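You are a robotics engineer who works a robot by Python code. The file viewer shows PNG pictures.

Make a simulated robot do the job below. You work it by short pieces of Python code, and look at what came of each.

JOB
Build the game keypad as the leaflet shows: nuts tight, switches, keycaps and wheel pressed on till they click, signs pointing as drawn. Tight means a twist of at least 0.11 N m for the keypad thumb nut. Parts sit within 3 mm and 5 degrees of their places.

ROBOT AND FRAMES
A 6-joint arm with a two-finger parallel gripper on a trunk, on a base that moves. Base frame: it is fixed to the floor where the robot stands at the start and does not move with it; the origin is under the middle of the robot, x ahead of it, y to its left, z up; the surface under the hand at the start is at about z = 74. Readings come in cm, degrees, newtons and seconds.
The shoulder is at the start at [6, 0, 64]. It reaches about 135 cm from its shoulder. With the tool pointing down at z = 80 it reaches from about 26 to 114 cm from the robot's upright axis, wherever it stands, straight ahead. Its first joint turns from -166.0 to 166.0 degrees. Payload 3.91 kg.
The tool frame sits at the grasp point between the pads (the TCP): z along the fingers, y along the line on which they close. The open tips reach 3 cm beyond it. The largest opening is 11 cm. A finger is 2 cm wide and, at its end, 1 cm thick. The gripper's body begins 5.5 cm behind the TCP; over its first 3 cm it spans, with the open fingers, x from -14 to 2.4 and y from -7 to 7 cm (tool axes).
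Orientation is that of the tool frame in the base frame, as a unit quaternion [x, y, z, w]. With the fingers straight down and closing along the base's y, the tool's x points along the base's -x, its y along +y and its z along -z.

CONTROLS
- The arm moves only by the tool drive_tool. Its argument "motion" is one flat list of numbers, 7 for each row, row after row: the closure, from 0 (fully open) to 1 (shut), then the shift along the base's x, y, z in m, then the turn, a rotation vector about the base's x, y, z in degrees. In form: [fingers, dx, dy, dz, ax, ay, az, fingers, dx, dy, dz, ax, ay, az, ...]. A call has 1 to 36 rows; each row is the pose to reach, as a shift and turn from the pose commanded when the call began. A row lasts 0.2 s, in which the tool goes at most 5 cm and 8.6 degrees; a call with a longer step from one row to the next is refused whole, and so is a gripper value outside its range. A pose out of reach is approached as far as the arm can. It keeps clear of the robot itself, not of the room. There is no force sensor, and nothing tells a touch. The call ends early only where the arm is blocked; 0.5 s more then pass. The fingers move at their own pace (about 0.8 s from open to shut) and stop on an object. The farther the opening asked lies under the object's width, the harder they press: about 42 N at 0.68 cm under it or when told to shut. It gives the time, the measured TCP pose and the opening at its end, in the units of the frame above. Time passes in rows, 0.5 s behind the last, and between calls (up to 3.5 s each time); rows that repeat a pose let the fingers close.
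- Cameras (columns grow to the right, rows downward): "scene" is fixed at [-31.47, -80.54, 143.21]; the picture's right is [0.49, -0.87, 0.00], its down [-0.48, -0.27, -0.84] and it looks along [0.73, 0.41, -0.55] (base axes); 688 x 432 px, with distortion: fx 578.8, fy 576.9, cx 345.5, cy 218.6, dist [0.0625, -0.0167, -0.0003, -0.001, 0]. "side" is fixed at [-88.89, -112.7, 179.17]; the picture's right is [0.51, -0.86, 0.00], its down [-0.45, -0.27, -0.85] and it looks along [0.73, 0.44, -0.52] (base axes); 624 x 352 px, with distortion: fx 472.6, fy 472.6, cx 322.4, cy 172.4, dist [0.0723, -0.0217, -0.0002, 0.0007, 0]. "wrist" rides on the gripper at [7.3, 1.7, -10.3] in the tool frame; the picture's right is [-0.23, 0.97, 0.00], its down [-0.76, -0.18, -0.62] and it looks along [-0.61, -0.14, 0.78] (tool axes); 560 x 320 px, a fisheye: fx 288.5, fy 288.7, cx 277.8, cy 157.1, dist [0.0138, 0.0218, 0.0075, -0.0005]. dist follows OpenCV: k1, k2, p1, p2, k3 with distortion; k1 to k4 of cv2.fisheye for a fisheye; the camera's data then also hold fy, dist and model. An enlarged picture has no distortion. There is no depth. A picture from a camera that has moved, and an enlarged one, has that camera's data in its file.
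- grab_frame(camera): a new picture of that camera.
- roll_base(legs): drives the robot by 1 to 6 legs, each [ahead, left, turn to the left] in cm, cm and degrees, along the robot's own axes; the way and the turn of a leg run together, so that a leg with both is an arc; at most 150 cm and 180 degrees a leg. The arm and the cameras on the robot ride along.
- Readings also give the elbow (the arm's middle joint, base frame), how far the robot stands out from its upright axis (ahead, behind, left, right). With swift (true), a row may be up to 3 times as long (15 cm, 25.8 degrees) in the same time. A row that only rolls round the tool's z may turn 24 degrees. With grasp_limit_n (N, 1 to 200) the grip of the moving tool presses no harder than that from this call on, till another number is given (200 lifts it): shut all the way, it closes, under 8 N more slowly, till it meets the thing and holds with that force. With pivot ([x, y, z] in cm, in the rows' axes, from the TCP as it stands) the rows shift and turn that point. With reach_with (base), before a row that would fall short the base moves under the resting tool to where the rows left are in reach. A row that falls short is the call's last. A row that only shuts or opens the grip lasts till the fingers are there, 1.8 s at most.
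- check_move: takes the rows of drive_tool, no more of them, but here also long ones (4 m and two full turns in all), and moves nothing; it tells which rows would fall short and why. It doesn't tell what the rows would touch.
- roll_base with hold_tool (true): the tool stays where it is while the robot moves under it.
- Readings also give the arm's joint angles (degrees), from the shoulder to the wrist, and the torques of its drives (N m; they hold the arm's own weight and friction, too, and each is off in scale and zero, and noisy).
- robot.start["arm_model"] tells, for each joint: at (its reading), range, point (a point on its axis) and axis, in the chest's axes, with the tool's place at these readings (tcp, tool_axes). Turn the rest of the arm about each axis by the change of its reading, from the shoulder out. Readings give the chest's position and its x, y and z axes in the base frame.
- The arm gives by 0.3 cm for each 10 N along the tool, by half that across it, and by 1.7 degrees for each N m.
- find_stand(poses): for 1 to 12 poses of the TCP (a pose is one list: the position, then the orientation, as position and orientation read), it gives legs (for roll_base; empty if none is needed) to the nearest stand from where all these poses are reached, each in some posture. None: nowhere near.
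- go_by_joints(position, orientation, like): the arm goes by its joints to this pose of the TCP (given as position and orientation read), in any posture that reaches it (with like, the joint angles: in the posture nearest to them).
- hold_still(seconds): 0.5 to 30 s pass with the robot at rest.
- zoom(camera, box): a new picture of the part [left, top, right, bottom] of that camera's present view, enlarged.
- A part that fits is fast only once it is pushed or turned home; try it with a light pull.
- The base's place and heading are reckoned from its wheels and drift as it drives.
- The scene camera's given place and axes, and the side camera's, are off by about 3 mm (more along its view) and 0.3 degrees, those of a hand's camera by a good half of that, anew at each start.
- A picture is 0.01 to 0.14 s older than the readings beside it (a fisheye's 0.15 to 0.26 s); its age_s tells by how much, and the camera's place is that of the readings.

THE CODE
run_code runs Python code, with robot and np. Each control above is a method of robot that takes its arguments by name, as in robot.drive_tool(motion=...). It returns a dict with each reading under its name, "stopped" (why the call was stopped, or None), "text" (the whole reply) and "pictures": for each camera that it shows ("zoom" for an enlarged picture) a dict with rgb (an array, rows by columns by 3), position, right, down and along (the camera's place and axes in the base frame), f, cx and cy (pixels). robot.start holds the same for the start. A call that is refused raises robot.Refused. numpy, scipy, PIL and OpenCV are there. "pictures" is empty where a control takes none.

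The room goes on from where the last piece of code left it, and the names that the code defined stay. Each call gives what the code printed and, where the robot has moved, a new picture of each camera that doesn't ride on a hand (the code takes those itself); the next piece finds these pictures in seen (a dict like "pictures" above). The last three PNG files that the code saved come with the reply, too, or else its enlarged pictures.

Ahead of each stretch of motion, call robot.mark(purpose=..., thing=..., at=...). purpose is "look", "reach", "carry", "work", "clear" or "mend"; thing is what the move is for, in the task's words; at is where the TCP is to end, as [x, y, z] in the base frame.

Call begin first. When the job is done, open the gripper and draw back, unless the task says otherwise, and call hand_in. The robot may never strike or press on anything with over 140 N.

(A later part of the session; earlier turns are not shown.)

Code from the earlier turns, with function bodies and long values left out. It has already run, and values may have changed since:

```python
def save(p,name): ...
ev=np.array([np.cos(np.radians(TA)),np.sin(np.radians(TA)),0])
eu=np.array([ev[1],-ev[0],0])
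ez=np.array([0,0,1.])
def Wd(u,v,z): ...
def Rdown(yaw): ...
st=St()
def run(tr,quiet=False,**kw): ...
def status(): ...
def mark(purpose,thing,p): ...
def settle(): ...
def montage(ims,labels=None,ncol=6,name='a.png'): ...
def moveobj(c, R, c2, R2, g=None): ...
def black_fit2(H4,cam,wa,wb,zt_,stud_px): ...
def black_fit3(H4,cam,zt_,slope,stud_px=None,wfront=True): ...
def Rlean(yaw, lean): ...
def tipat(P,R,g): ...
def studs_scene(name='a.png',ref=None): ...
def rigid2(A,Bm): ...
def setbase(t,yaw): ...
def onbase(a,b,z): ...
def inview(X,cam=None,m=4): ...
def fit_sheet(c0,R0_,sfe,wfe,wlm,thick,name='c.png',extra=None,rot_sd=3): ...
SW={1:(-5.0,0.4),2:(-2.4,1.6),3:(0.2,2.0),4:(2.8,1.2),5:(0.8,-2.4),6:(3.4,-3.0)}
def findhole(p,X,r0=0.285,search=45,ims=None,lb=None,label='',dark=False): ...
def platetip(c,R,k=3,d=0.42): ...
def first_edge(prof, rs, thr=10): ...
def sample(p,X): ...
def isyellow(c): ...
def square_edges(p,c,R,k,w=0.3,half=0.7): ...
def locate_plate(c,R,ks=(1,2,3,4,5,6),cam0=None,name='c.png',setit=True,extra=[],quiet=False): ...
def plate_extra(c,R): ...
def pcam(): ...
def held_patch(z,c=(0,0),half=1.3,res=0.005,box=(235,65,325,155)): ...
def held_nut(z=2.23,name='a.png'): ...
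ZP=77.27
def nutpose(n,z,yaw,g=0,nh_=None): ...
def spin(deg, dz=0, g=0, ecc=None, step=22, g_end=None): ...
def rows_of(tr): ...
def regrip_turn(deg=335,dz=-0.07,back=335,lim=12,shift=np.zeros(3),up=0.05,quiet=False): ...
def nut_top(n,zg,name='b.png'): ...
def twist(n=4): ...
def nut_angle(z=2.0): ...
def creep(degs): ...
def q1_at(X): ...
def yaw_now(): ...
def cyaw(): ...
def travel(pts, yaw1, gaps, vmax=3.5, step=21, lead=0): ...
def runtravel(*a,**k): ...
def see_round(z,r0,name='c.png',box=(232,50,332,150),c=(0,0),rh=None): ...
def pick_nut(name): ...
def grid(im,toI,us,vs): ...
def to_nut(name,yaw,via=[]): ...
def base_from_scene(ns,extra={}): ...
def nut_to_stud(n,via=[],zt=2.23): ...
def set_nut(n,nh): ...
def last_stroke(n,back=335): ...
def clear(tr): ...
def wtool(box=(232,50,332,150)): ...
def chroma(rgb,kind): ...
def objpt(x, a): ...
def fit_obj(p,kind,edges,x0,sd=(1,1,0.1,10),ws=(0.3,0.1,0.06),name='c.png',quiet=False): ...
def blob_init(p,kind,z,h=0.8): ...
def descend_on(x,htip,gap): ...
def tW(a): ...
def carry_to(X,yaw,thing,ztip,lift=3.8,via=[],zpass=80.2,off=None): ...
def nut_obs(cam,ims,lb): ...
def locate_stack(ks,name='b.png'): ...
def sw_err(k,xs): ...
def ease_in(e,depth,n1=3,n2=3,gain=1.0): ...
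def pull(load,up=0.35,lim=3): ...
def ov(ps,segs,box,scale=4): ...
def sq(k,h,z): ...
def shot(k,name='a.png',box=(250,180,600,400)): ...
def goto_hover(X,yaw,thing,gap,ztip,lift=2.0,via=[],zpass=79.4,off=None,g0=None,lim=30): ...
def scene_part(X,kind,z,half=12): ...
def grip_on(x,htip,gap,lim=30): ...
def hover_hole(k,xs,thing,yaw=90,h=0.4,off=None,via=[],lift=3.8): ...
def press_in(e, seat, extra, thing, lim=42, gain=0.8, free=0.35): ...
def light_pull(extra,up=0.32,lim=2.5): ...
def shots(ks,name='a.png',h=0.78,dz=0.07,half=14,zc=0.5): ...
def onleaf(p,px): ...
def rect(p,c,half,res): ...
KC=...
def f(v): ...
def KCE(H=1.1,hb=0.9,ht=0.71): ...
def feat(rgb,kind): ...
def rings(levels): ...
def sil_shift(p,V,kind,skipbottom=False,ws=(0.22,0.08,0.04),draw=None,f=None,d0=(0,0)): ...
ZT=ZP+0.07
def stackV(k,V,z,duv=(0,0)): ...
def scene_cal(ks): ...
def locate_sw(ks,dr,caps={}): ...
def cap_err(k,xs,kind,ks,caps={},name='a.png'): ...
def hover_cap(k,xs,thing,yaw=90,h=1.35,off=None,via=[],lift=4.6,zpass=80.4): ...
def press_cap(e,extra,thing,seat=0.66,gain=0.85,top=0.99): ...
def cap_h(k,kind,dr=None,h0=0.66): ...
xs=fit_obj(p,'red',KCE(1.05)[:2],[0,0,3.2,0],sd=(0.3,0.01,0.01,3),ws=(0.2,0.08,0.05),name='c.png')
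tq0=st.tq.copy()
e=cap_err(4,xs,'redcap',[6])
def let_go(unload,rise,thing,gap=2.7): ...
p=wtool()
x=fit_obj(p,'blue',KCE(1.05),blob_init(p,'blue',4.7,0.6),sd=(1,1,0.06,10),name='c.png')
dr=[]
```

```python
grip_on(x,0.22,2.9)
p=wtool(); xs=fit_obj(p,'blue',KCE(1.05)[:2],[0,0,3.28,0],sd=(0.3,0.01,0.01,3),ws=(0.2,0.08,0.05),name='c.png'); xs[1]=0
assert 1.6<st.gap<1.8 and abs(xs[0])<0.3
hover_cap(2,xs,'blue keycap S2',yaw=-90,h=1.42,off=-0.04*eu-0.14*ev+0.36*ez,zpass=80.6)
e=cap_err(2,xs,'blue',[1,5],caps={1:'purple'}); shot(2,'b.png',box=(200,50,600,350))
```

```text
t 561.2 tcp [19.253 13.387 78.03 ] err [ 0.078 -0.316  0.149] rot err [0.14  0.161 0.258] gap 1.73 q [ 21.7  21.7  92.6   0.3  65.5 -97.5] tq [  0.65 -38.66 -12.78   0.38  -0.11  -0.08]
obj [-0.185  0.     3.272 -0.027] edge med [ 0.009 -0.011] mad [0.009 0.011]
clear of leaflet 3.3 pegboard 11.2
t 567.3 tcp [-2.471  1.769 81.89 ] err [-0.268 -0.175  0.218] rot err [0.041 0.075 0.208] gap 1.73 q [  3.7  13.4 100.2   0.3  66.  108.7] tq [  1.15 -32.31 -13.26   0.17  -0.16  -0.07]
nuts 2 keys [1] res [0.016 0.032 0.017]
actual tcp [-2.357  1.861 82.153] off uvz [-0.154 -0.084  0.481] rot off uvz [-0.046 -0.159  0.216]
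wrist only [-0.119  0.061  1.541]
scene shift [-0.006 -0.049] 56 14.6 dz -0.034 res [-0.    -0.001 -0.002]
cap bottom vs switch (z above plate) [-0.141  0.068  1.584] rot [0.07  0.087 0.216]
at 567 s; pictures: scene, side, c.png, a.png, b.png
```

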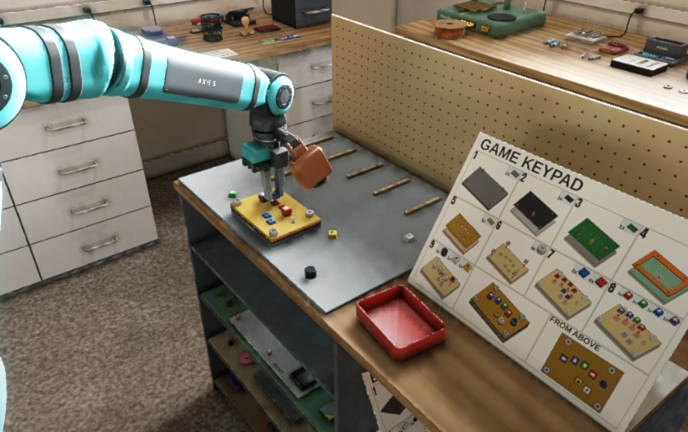

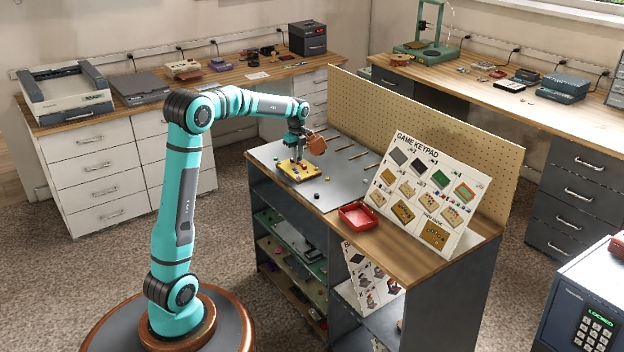

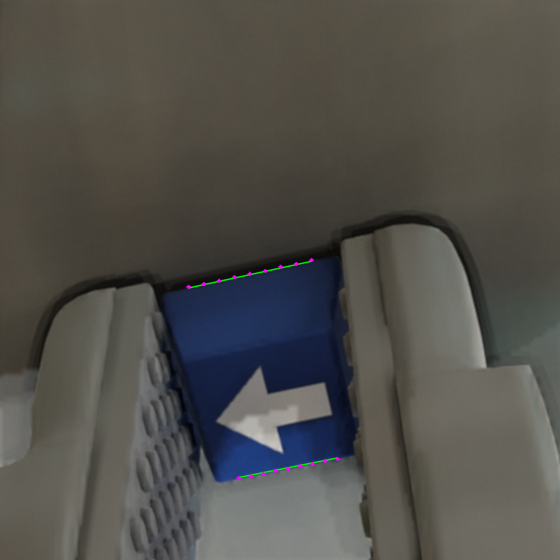

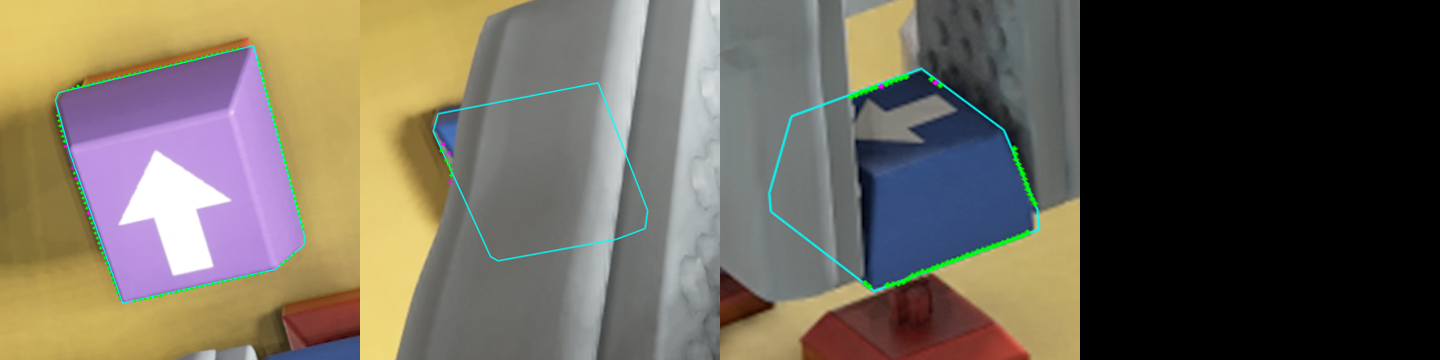

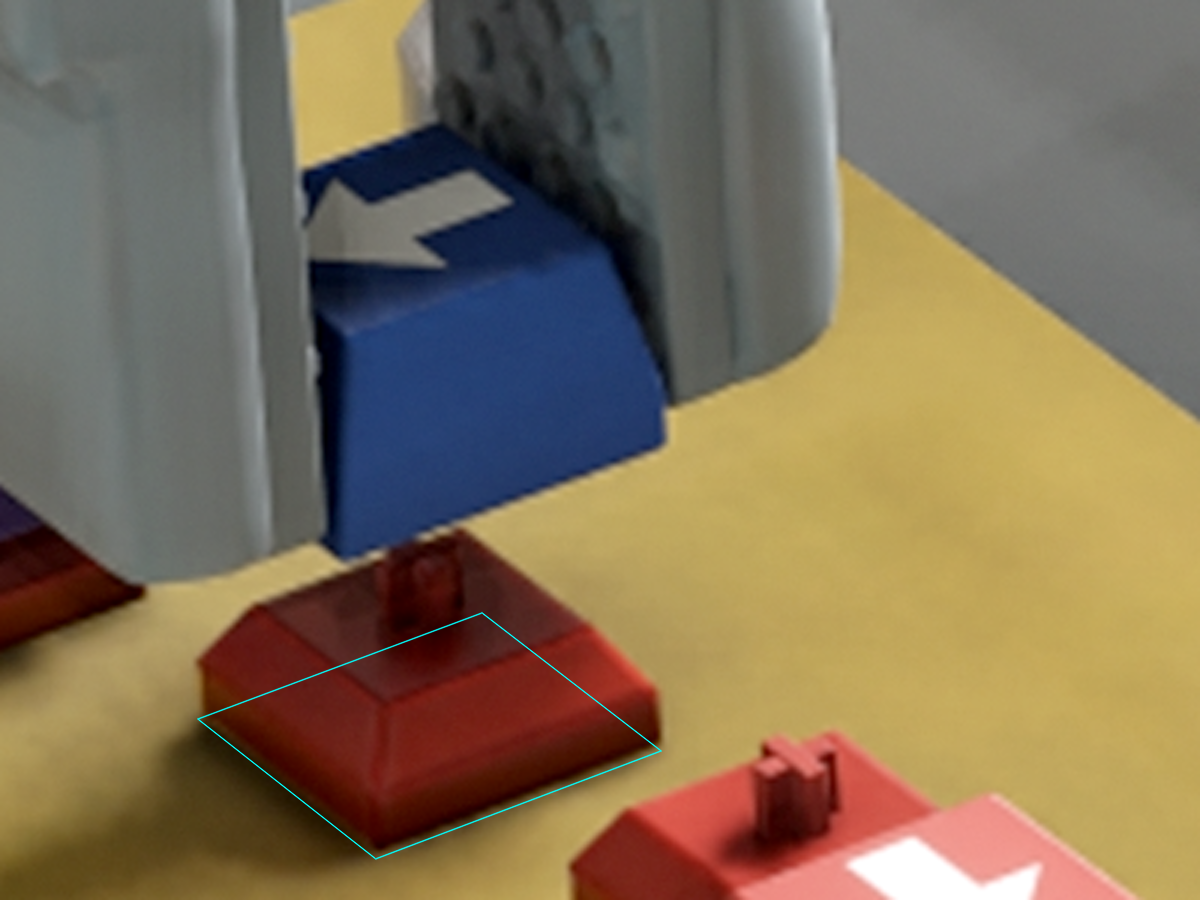

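```python
tq0=st.tq.copy(); zoff0=(st.ap-st.cp)[2]
press_cap(e,0.45,'blue keycap S2',seat=0.68)
print('force',(st.tq[1]-tq0[1])/0.71,(st.tq[3]-tq0[3])/0.52)
e=cap_err(2,xs,'blue',[1],caps={1:'purple'}); print('give',(st.ap-st.cp)[2]-zoff0); shot(2,'b.png',box=(200,50,600,350)); save(wtool(),'c.png')
```

```text
t 569.5 tcp [-2.303  1.732 81.07 ] err [-0.219 -0.155  0.752] rot err [-0.086 -0.148  0.207] gap 1.71 q [  3.7  13.7 101.    0.1  64.8 108.7] tq [  0.78 -23.44  -7.57   0.21  -0.19  -0.06]
force 12.492957746478876 10.942307692307692
nuts 2 keys [1] res [0.01  0.038 0.018]
actual tcp [-2.227  1.79  81.225] off uvz [-0.143 -0.096  0.907] rot off uvz [ 0.297 -0.166  0.175]
wrist only [0.012 0.01  0.613]
scene shift [-0.008 -0.05 ] 71 22.6 dz -0.036 res [-0.    -0.001 -0.001]
cap bottom vs switch (z above plate) [-0.011  0.017  0.657] rot [0.413 0.079 0.176]
give 0.42593306135098885
at 569 s; pictures: scene, side, a.png, b.png, c.png
```

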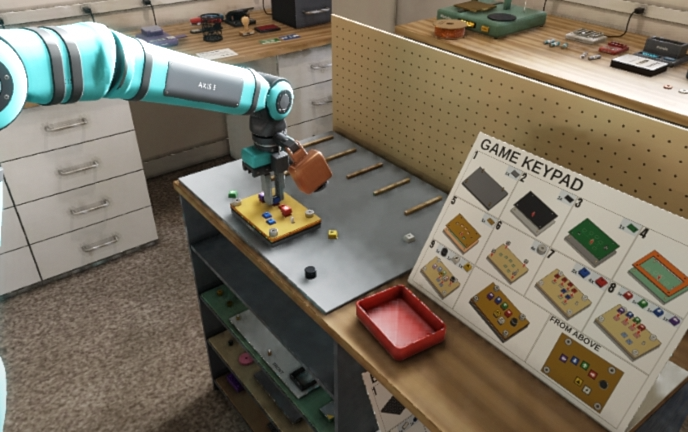

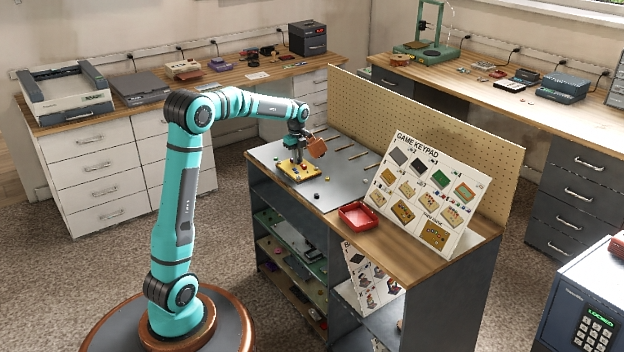

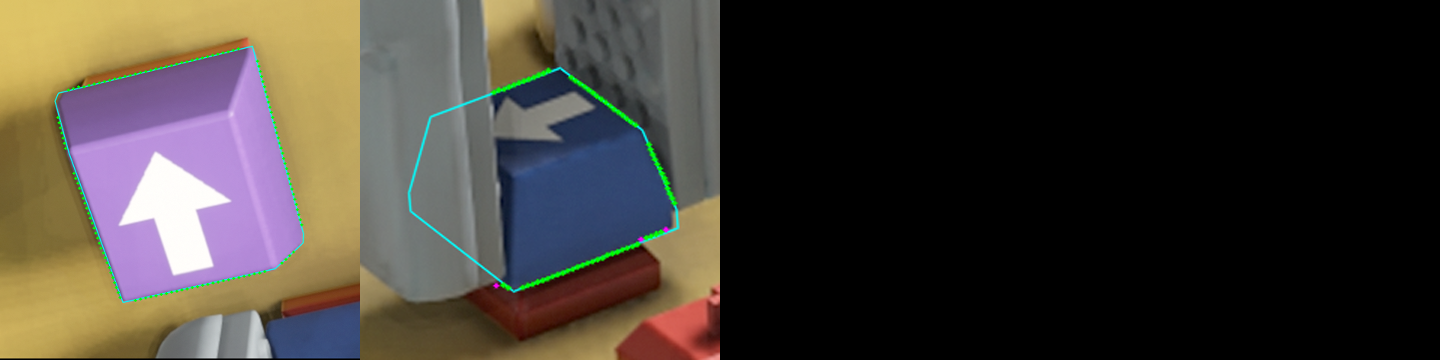

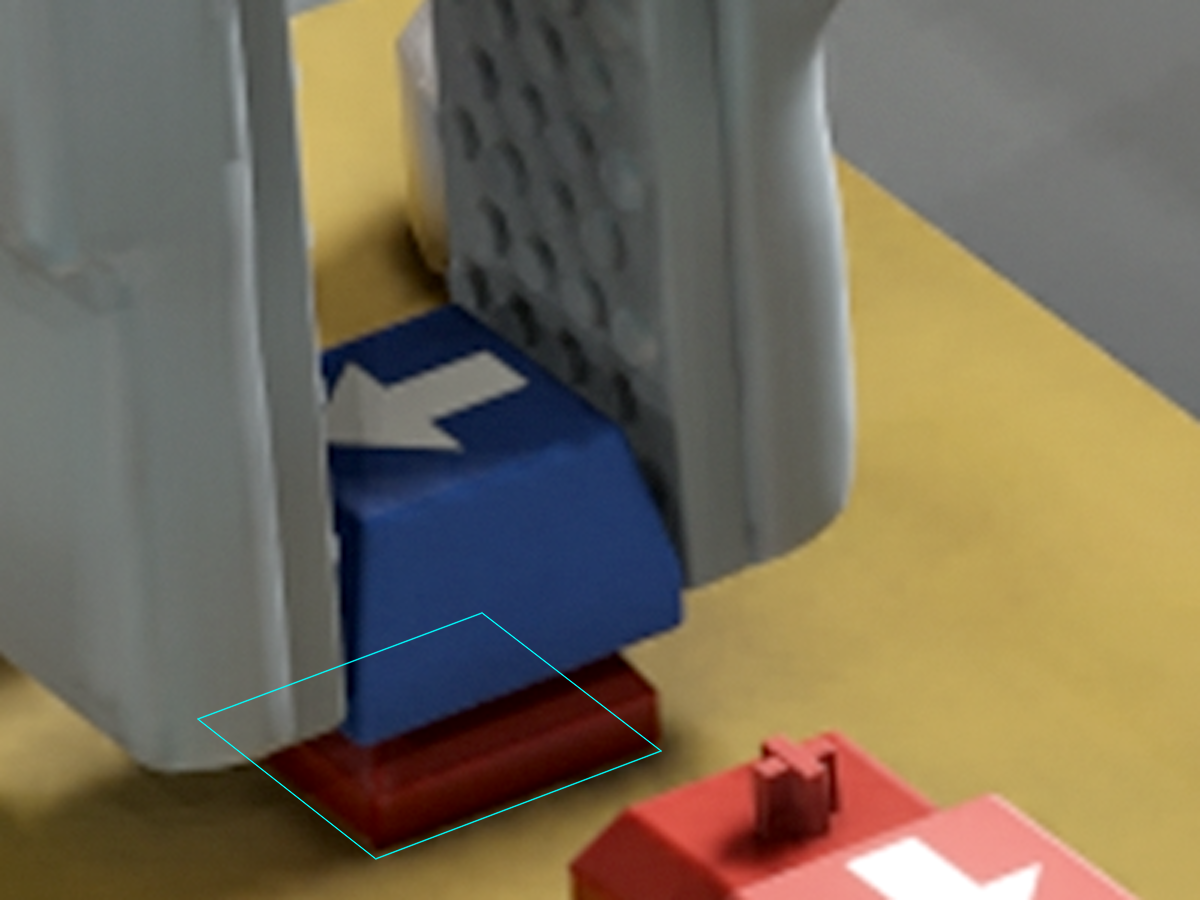

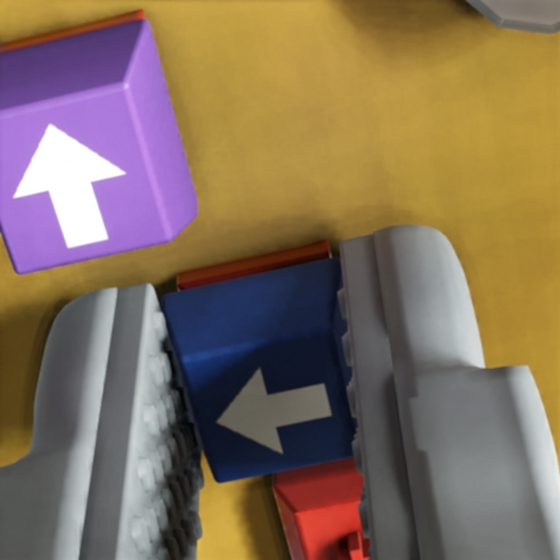

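```python
def cap_pull(unload,up=0.45):
    p0=st.cp.copy()
    run([(p0+0.55*unload*ez,st.cR,0),(p0+unload*ez,st.cR,0)],quiet=True); print('load',(st.tq[1]-tq0[1])/0.7,(st.tq[3]-tq0[3])/0.52)
    p0=st.cp.copy()
    run([(p0,st.cR,0),(p0+0.03*ez,st.cR,0)]+[(p0+up*s*ez,st.cR,0) for s in (0.25,0.5,0.75,1)],grasp_limit_n=1,quiet=True); settle(); status()
cap_pull(0.33)
cap_h(2,'blue'); shot(2,'b.png',box=(200,50,600,350))
```

```text
load 6.228571428571433 6.384615384615385
t 572.3 tcp [-2.214  1.726 81.41 ] err [-0.13  -0.161  0.312] rot err [-0.118  0.107  0.207] gap 1.77 q [  3.7  13.5 100.7   0.1  65.4 108.7] tq [  1.21 -32.12 -13.33   0.2   -0.21  -0.05]
cap 2 height 0.907 side 0.053 32
at 572 s; pictures: scene, side, b.png
```

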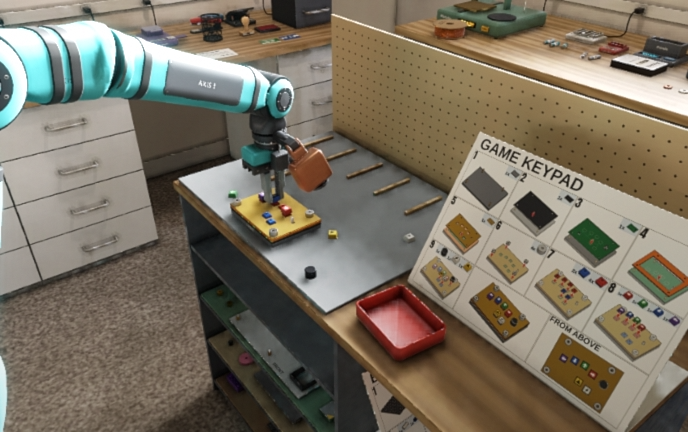

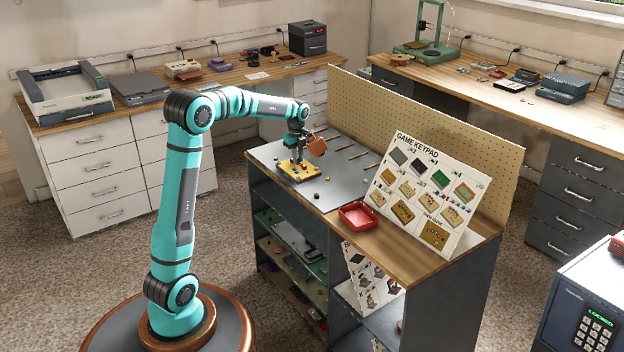

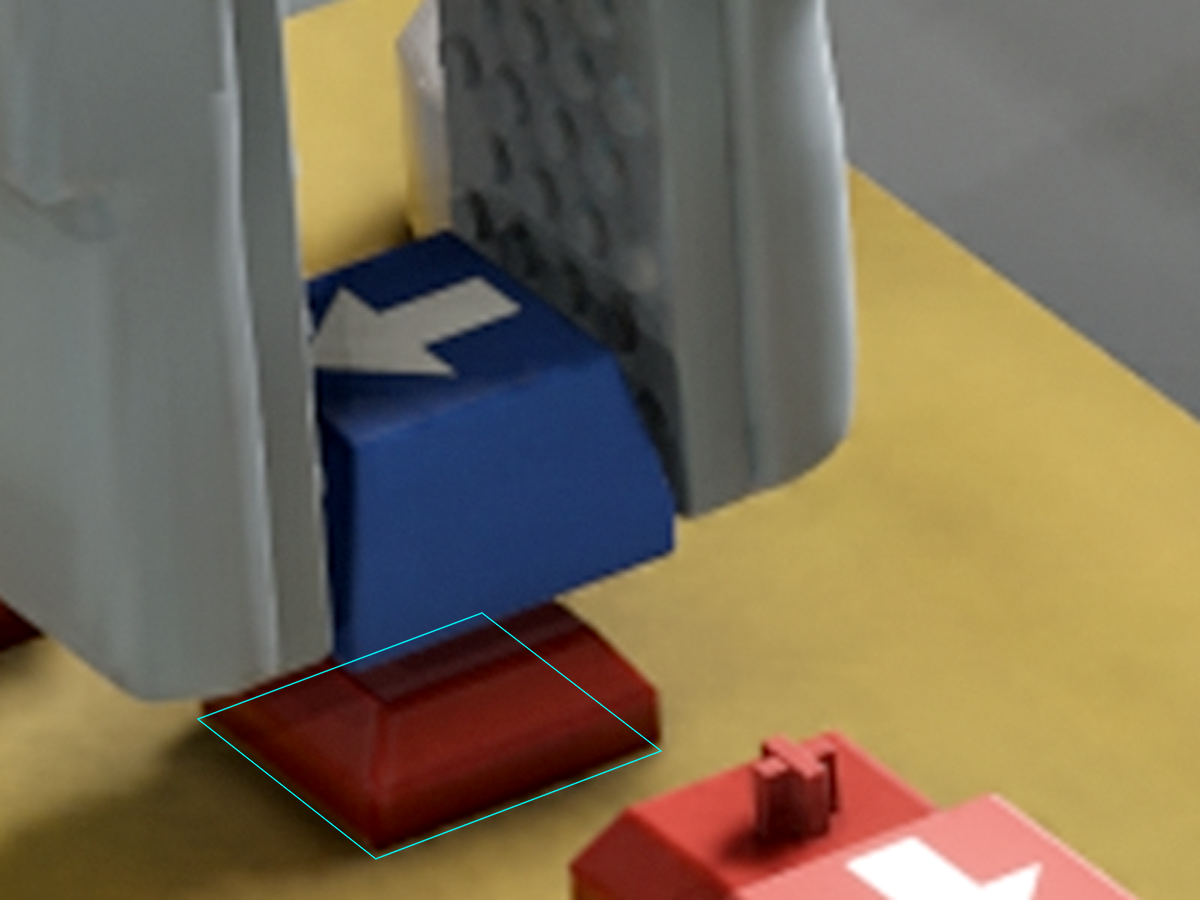

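```python
mark('mend','blue keycap S2',st.p+0.25*ez)
p0=st.cp.copy()
run([(p0+0.12*ez,st.cR,0),(p0+0.25*ez,st.cR,0)],grasp_limit_n=30,quiet=True); settle(); status()
p=wtool(); xs=fit_obj(p,'blue',KCE(1.05)[:2],xs,sd=(0.3,0.01,0.01,3),ws=(0.2,0.08,0.05),name='c.png'); xs[1]=0
e=cap_err(2,xs,'blue',[1],caps={1:'purple'})
assert np.hypot(e[0],e[1])<0.2 and 1.05<e[2]<1.6
tq0=st.tq.copy(); zoff0=(st.ap-st.cp)[2]
press_cap(e,0.5,'blue keycap S2',seat=0.68)
print('force',(st.tq[1]-tq0[1])/0.71,(st.tq[3]-tq0[3])/0.52)
cap_h(2,'blue'); shot(2,'b.png',box=(200,50,600,350))
```

```text
t 573.6 tcp [-2.249  1.733 81.64 ] err [-0.166 -0.154  0.292] rot err [-0.118  0.107  0.049] gap 1.73 q [  3.7  13.5 100.5   0.1  65.7 108.7] tq [  1.   -33.02 -12.77   0.16  -0.15  -0.1 ]
obj [-0.189  0.     3.264 -0.466] edge med [ 0.01 -0.01] mad [0.01 0.01]
nuts 2 keys [1] res [0.006 0.036 0.015]
actual tcp [-2.278  1.826 81.787] off uvz [-0.194 -0.06   0.439] rot off uvz [ 0.001 -0.234  0.243]
wrist only [-0.031  0.029  1.183]
scene shift [-0.01  -0.122] 70 21.8 dz -0.078 res [-0.002 -0.004 -0.007]
cap bottom vs switch (z above plate) [-0.083  0.049  1.289] rot [0.117 0.012 0.243]
t 575.5 tcp [-2.127  1.751 80.97 ] err [-0.114 -0.093  0.731] rot err [-0.023 -0.243  0.207] gap 1.71 q [  3.7  13.6 101.1   0.2  64.7 108.6] tq [  2.39 -25.35  -7.07  -0.34   0.62  -0.03]
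force 10.802816901408454 10.96153846153846
cap 2 height 0.677 side 0.010 67
at 576 s; pictures: scene, side, c.png, a.png, b.png
```

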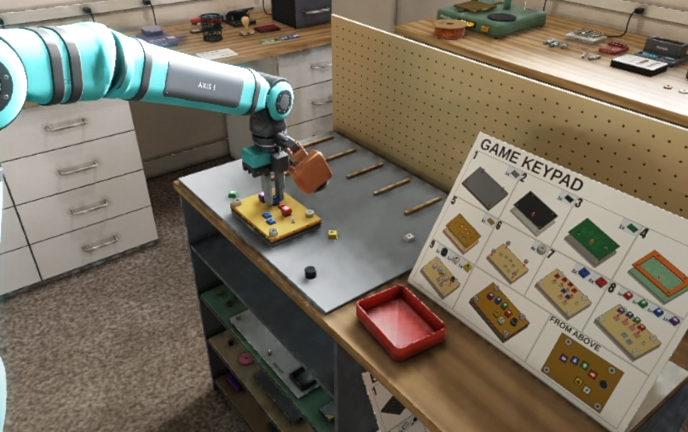

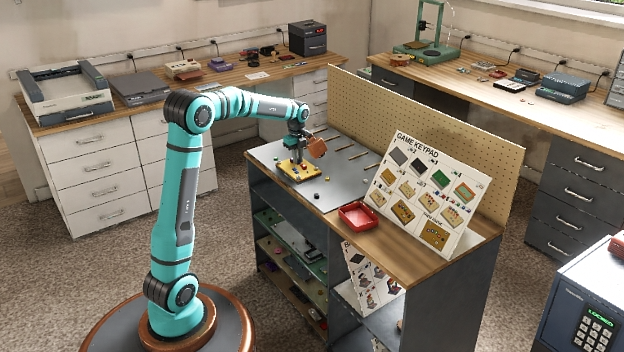

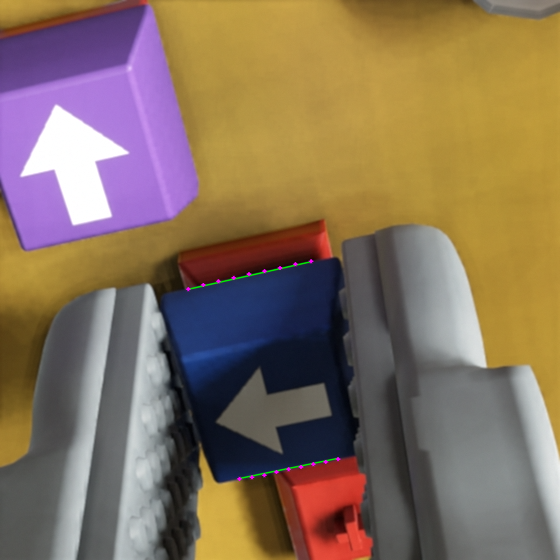

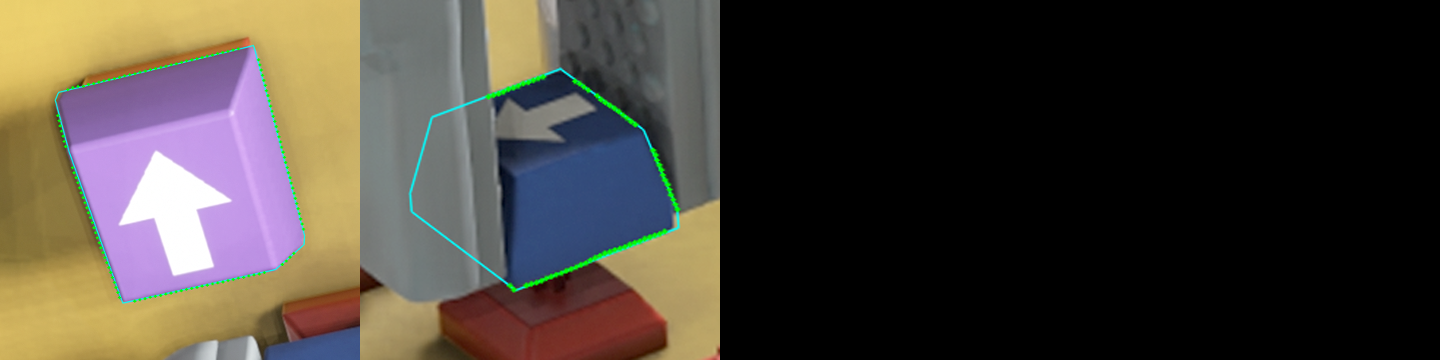

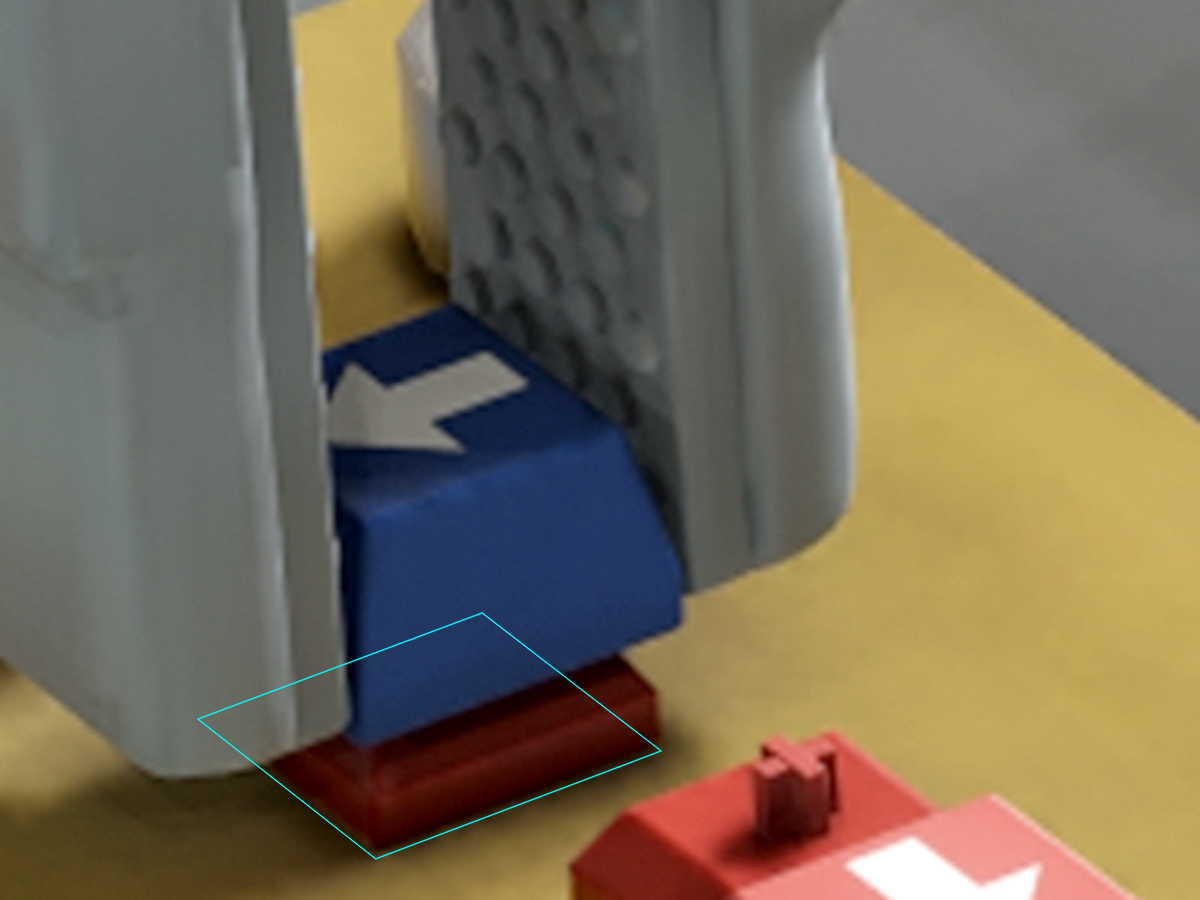

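```python
let_go(0.25,1.9,'blue keycap S2')
goto_hover(Wd(*KC['green'][:2],0),-131,'green keycap',2.9,76.65,lift=0.3,zpass=79.7,off=-0.1*eu-0.14*ev+0.32*ez)
p=wtool(); x=fit_obj(p,'green',KCE(1.05),blob_init(p,'green',4.75,0.6),sd=(1,1,0.06,10),name='c.png')
dr=[]; cap_h(1,'purple',dr); cap_h(2,'blue',dr); cap_h(4,'redcap',dr); montage(dr,None,3,'a.png')
```

```text
clear of leaflet 22.1 pegboard 28.8
t 580.4 tcp [-14.378  -2.163  79.63 ] err [-0.128 -0.303  0.3  ] rot err [0.068 0.142 0.2  ] gap 2.91 q [ -6.5  15.4 100.1   0.2  64.1 160. ] tq [  1.2  -33.65 -12.55   0.19  -0.02   0.01]
obj [-0.03   0.164  4.783 -0.035] edge med [ 0.007 -0.008 -0.022  0.012] mad [0.007 0.008 0.022 0.012]
cap 1 height 0.683 side -0.001 112
cap 2 height 0.694 side -0.001 111
cap 4 height 0.694 side -0.002 41
at 580 s; pictures: scene, side, c.png, a.png
```

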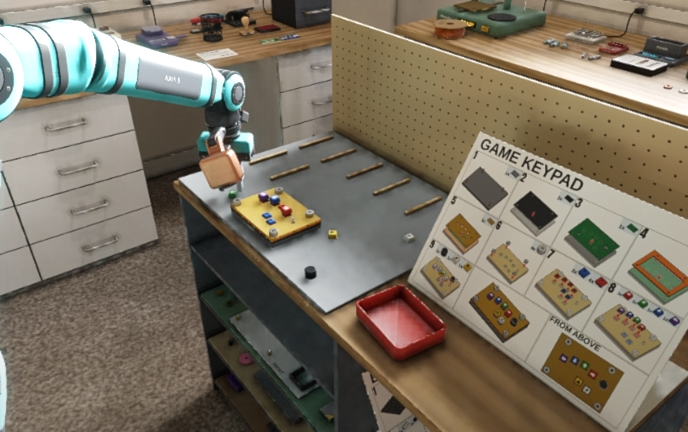

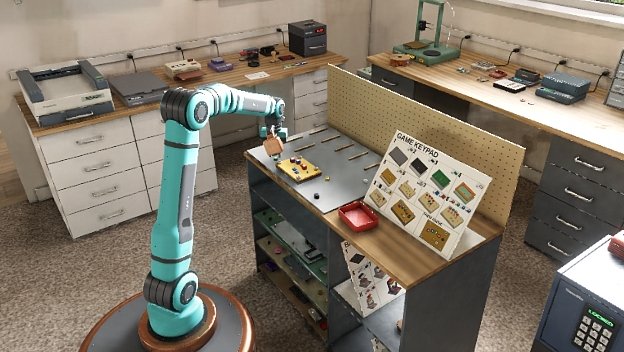

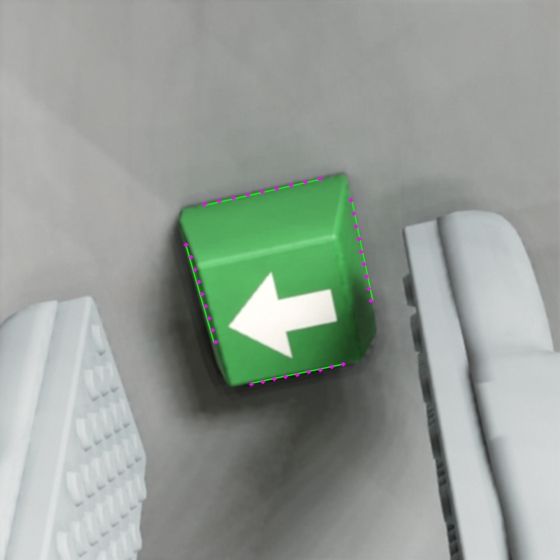

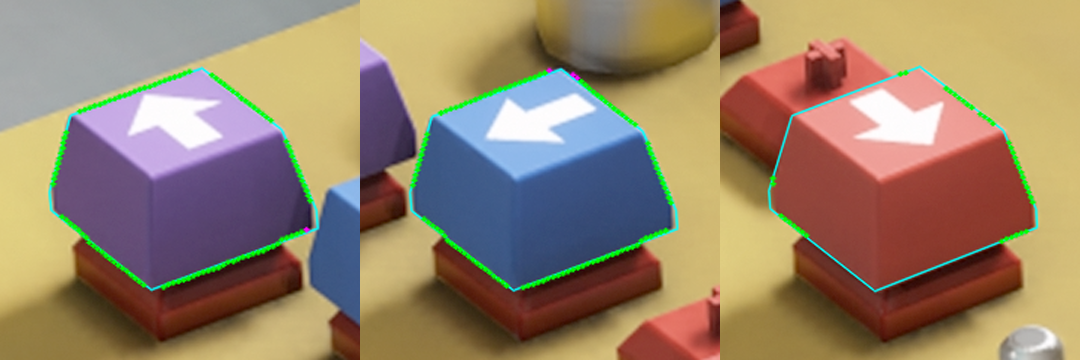

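```python
def hover_cap(k,xs,thing,yaw=90,h=1.42,off=None,via=[],lift=4.8,zpass=80.6,pos=None):
    if off is not None: st.off=off
    R=Rdown(yaw+st.byaw); X=(onbase(*SW[k],ZP) if pos is None else pos)-R@[xs[0],xs[1],0]; ztip=ZT+h+xs[2]-3
    mark('carry',thing,np.r_[X[:2],ztip+2.3])
    tipnow=st.cp+st.off-3*ez; dirn=(via[-1] if via else tipnow)-X; dirn[2]=0; dirn/=np.linalg.norm(dirn)
    zm=ztip+0.75
    pts=[tipnow+lift*ez]+via+[np.r_[X[:2],zpass]+1.5*dirn,np.r_[X[:2],zm]]
    tr=travel(pts,yaw+st.byaw,[0]*len(pts),step=8.2); p,R,g=tr[-1]
    tr+=[(p-0.45*ez,R,0),(p-0.75*ez,R,0)]
    clear(tr); run(tr,quiet=True); settle(); status()
grip_on(x,0.17,2.9)
p=wtool(); xs=fit_obj(p,'green',KCE(1.05)[:2],[0,0,3.25,0],sd=(0.3,0.01,0.01,3),ws=(0.2,0.08,0.05),name='c.png'); xs[1]=0
assert 1.6<st.gap<1.8 and abs(xs[0])<0.3
hover_cap(3,xs,'green keycap S3',yaw=90,off=-0.02*eu-0.08*ev+0.38*ez,lift=5.2)
e=cap_err(3,xs,'green',[4,5,6],caps={4:'redcap'}); shot(3,'b.png',box=(200,50,600,350))
```

```text
t 583.2 tcp [-14.252  -1.871  77.9  ] err [-0.132 -0.115  0.183] rot err [0.042 0.254 0.165] gap 1.75 q [ -6.3  16.2 100.9   0.2  62.8 159.8] tq [  0.92 -33.85 -12.83   0.23  -0.01  -0.03]
obj [-0.098  0.     3.108 -0.388] edge med [ 0.002 -0.001] mad [0.003 0.002]
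clear of leaflet 25.1 pegboard 22.5
t 590.4 tcp [ 0.627  1.989 81.67 ] err [-0.031 -0.306  0.182] rot err [ 0.169  0.298 -0.205] gap 1.75 q [  6.1  13.  101.1   0.4  65.7 -73.5] tq [  1.77 -31.62 -13.13   0.31  -0.2    0.03]
nuts 1 keys [4, 5, 6] res [0.015 0.026 0.004 0.029]
actual tcp [ 0.654  2.21  81.81 ] off uvz [-0.004 -0.086  0.321] rot off uvz [-0.223  0.2   -0.036]
wrist only [-0.008 -0.011  1.362]
scene shift [0.024 0.026] 63 20.0 dz 0.026 res [-0.011 -0.    -0.014]
cap bottom vs switch (z above plate) [-0.015 -0.001  1.33 ] rot [-0.107  0.446 -0.037]
at 590 s; pictures: scene, side, c.png, a.png, b.png
```

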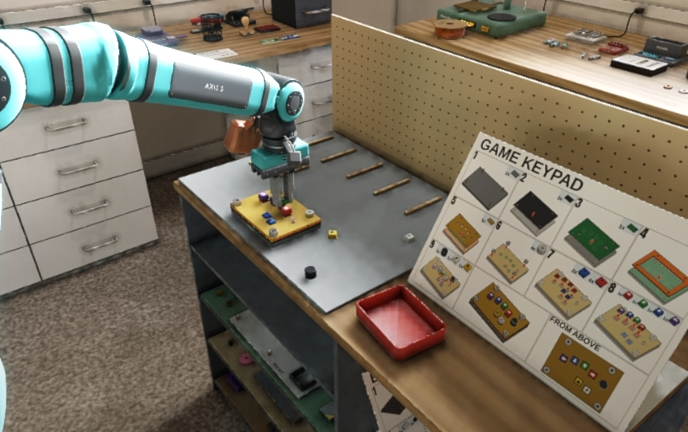

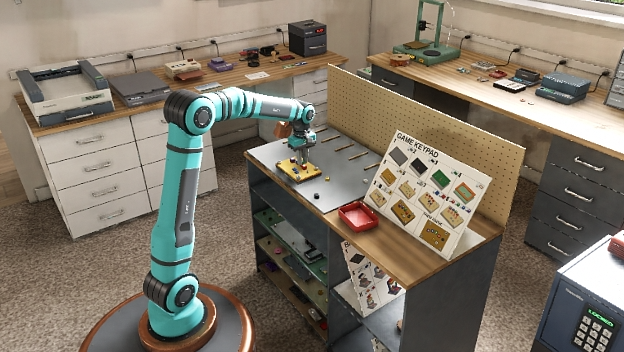

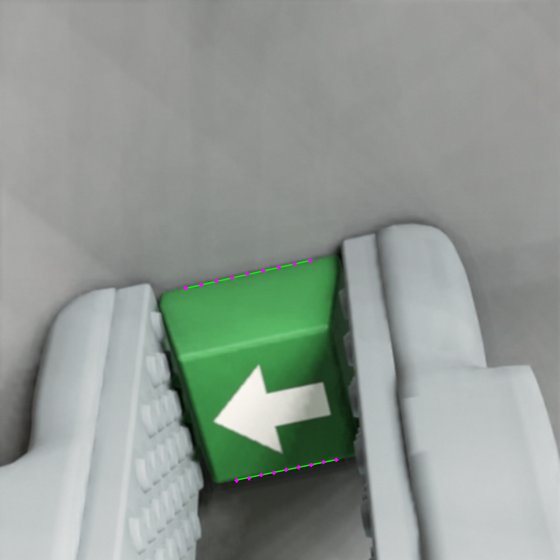

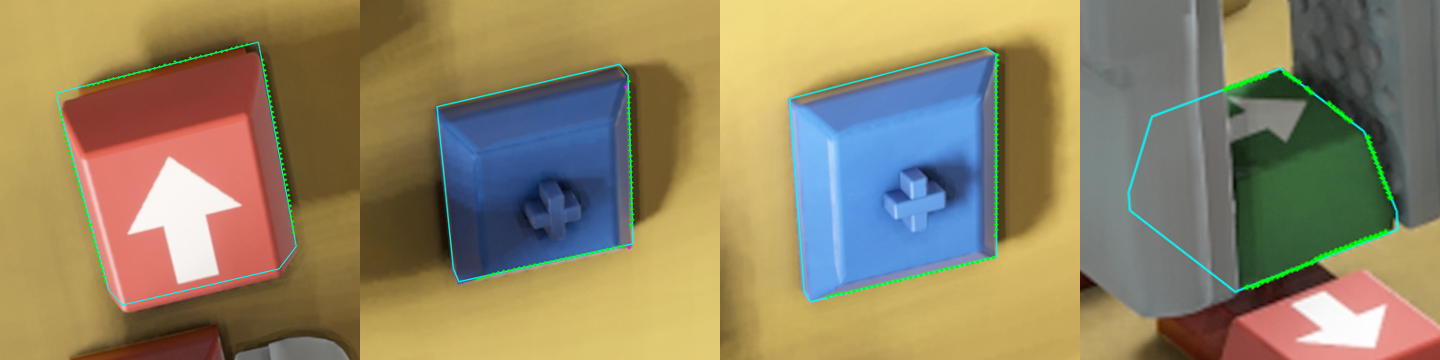

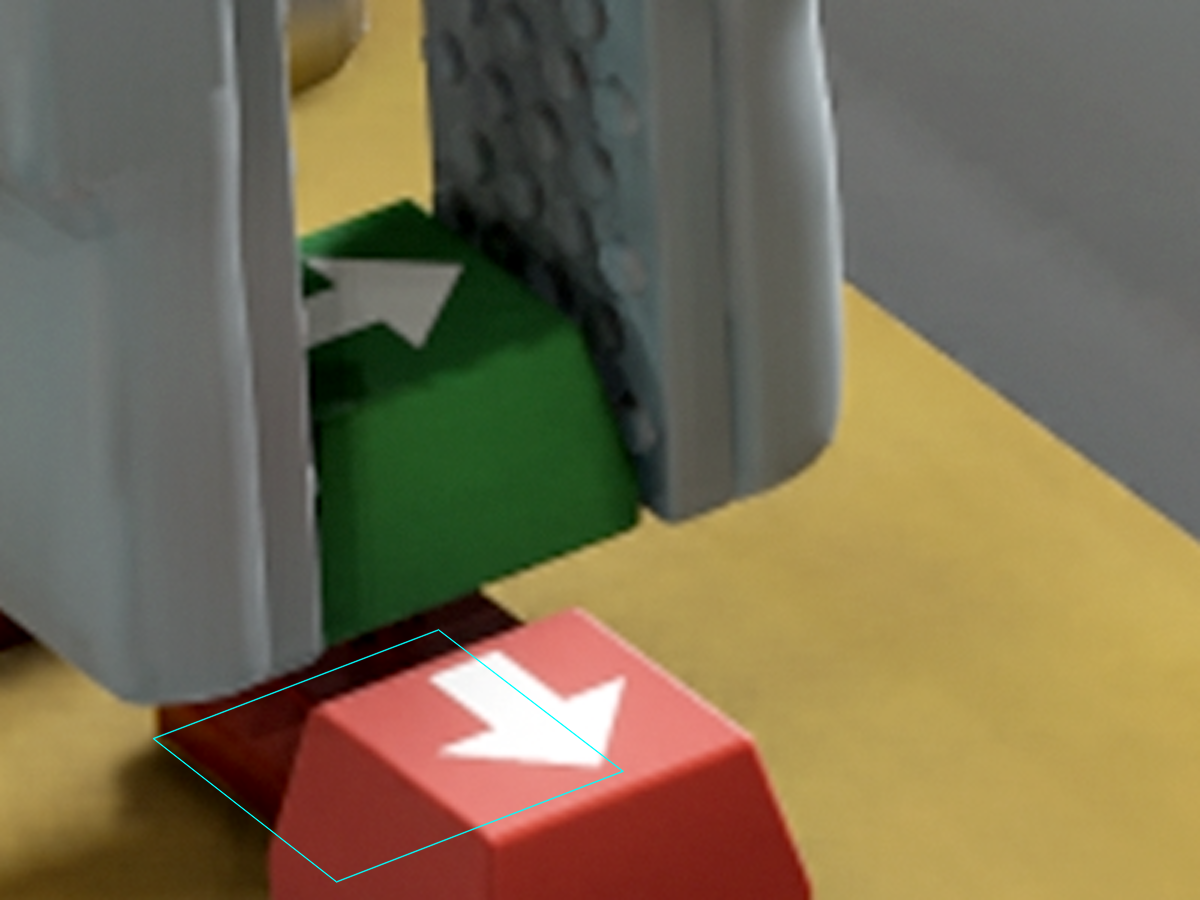

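```python
tq0=st.tq.copy()
press_cap(e,0.55,'green keycap S3',seat=0.68)
print('force',(st.tq[1]-tq0[1])/0.71,(st.tq[3]-tq0[3])/0.52)
cap_h(3,'green'); shot(3,'b.png',box=(200,50,600,350))
```

```text
t 592.4 tcp [ 0.557  2.155 81.   ] err [-0.114 -0.141  0.712] rot err [0.136 0.138 0.367] gap 1.7 q [  6.1  13.4 101.5   0.4  65.  -74. ] tq [  1.6  -24.01  -8.65   0.14  -0.22  -0.08]
force 10.71830985915493 8.615384615384617
cap 3 height 0.691 side 0.020 38
at 592 s; pictures: scene, side, b.png
```

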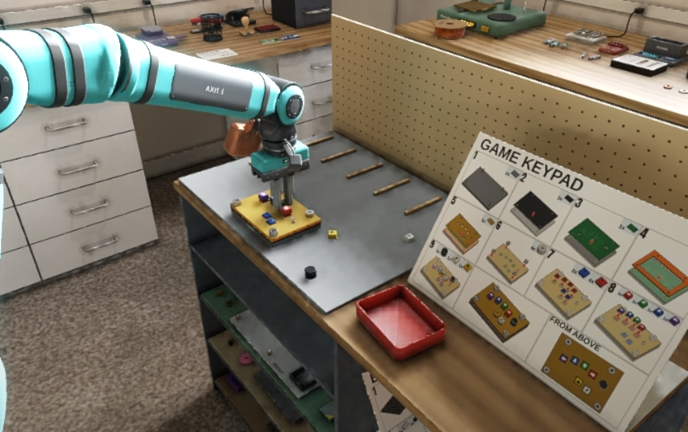

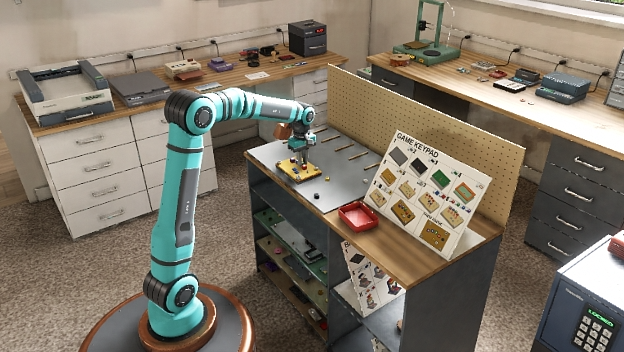

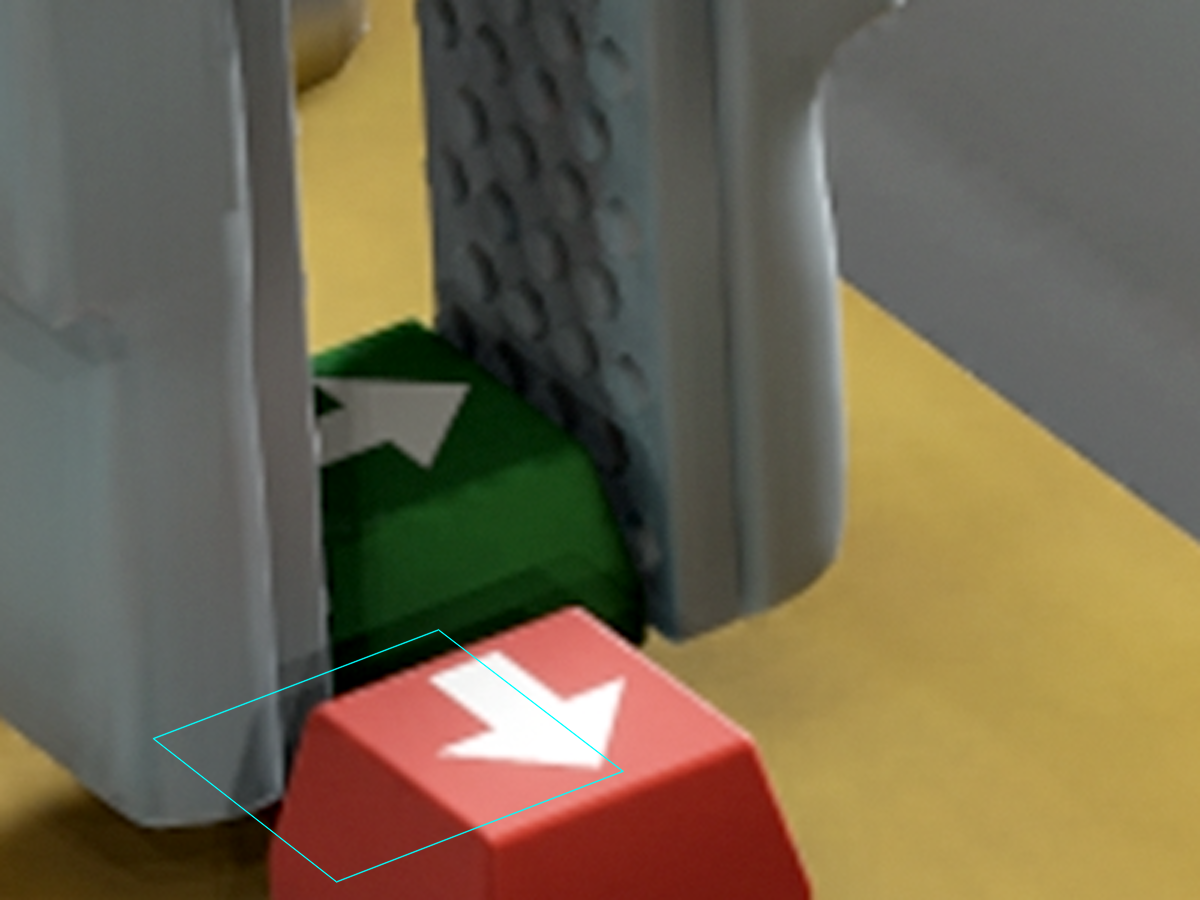

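```python
let_go(0.25,2.0,'green keycap S3')
goto_hover(Wd(*KC['yellow'][:2],0),50.4,'yellow keycap',2.9,76.7,lift=0.3,zpass=79.7,off=-0.02*eu-0.14*ev+0.32*ez)
p=wtool(); x=fit_obj(p,'yellow',KCE(1.05),blob_init(p,'yellow',4.72,0.6),sd=(1,1,0.06,10),name='c.png')
dr=[]; cap_h(1,'purple',dr); cap_h(2,'blue',dr); cap_h(3,'green',dr); cap_h(4,'redcap',dr); montage(dr,None,4,'a.png')
```

```text
clear of leaflet 13.5 pegboard 19.5
t 597.4 tcp [12.678  6.069 79.58 ] err [-0.002 -0.321  0.2  ] rot err [0.207 0.061 0.468] gap 2.92 q [ 16.3  15.1 100.7   0.5  64.  -44.5] tq [  0.77 -33.32 -12.55   0.48  -0.21  -0.06]
obj [ 0.066 -0.012  4.412  0.193] edge med [-0.002  0.002  0.003 -0.003] mad [0.003 0.002 0.003 0.003]
cap 1 height 0.683 side -0.001 111
cap 2 height 0.695 side -0.002 96
cap 3 height 0.711 side 0.005 69
cap 4 height 0.715 side -0.007 67
at 597 s; pictures: scene, side, c.png, a.png
```

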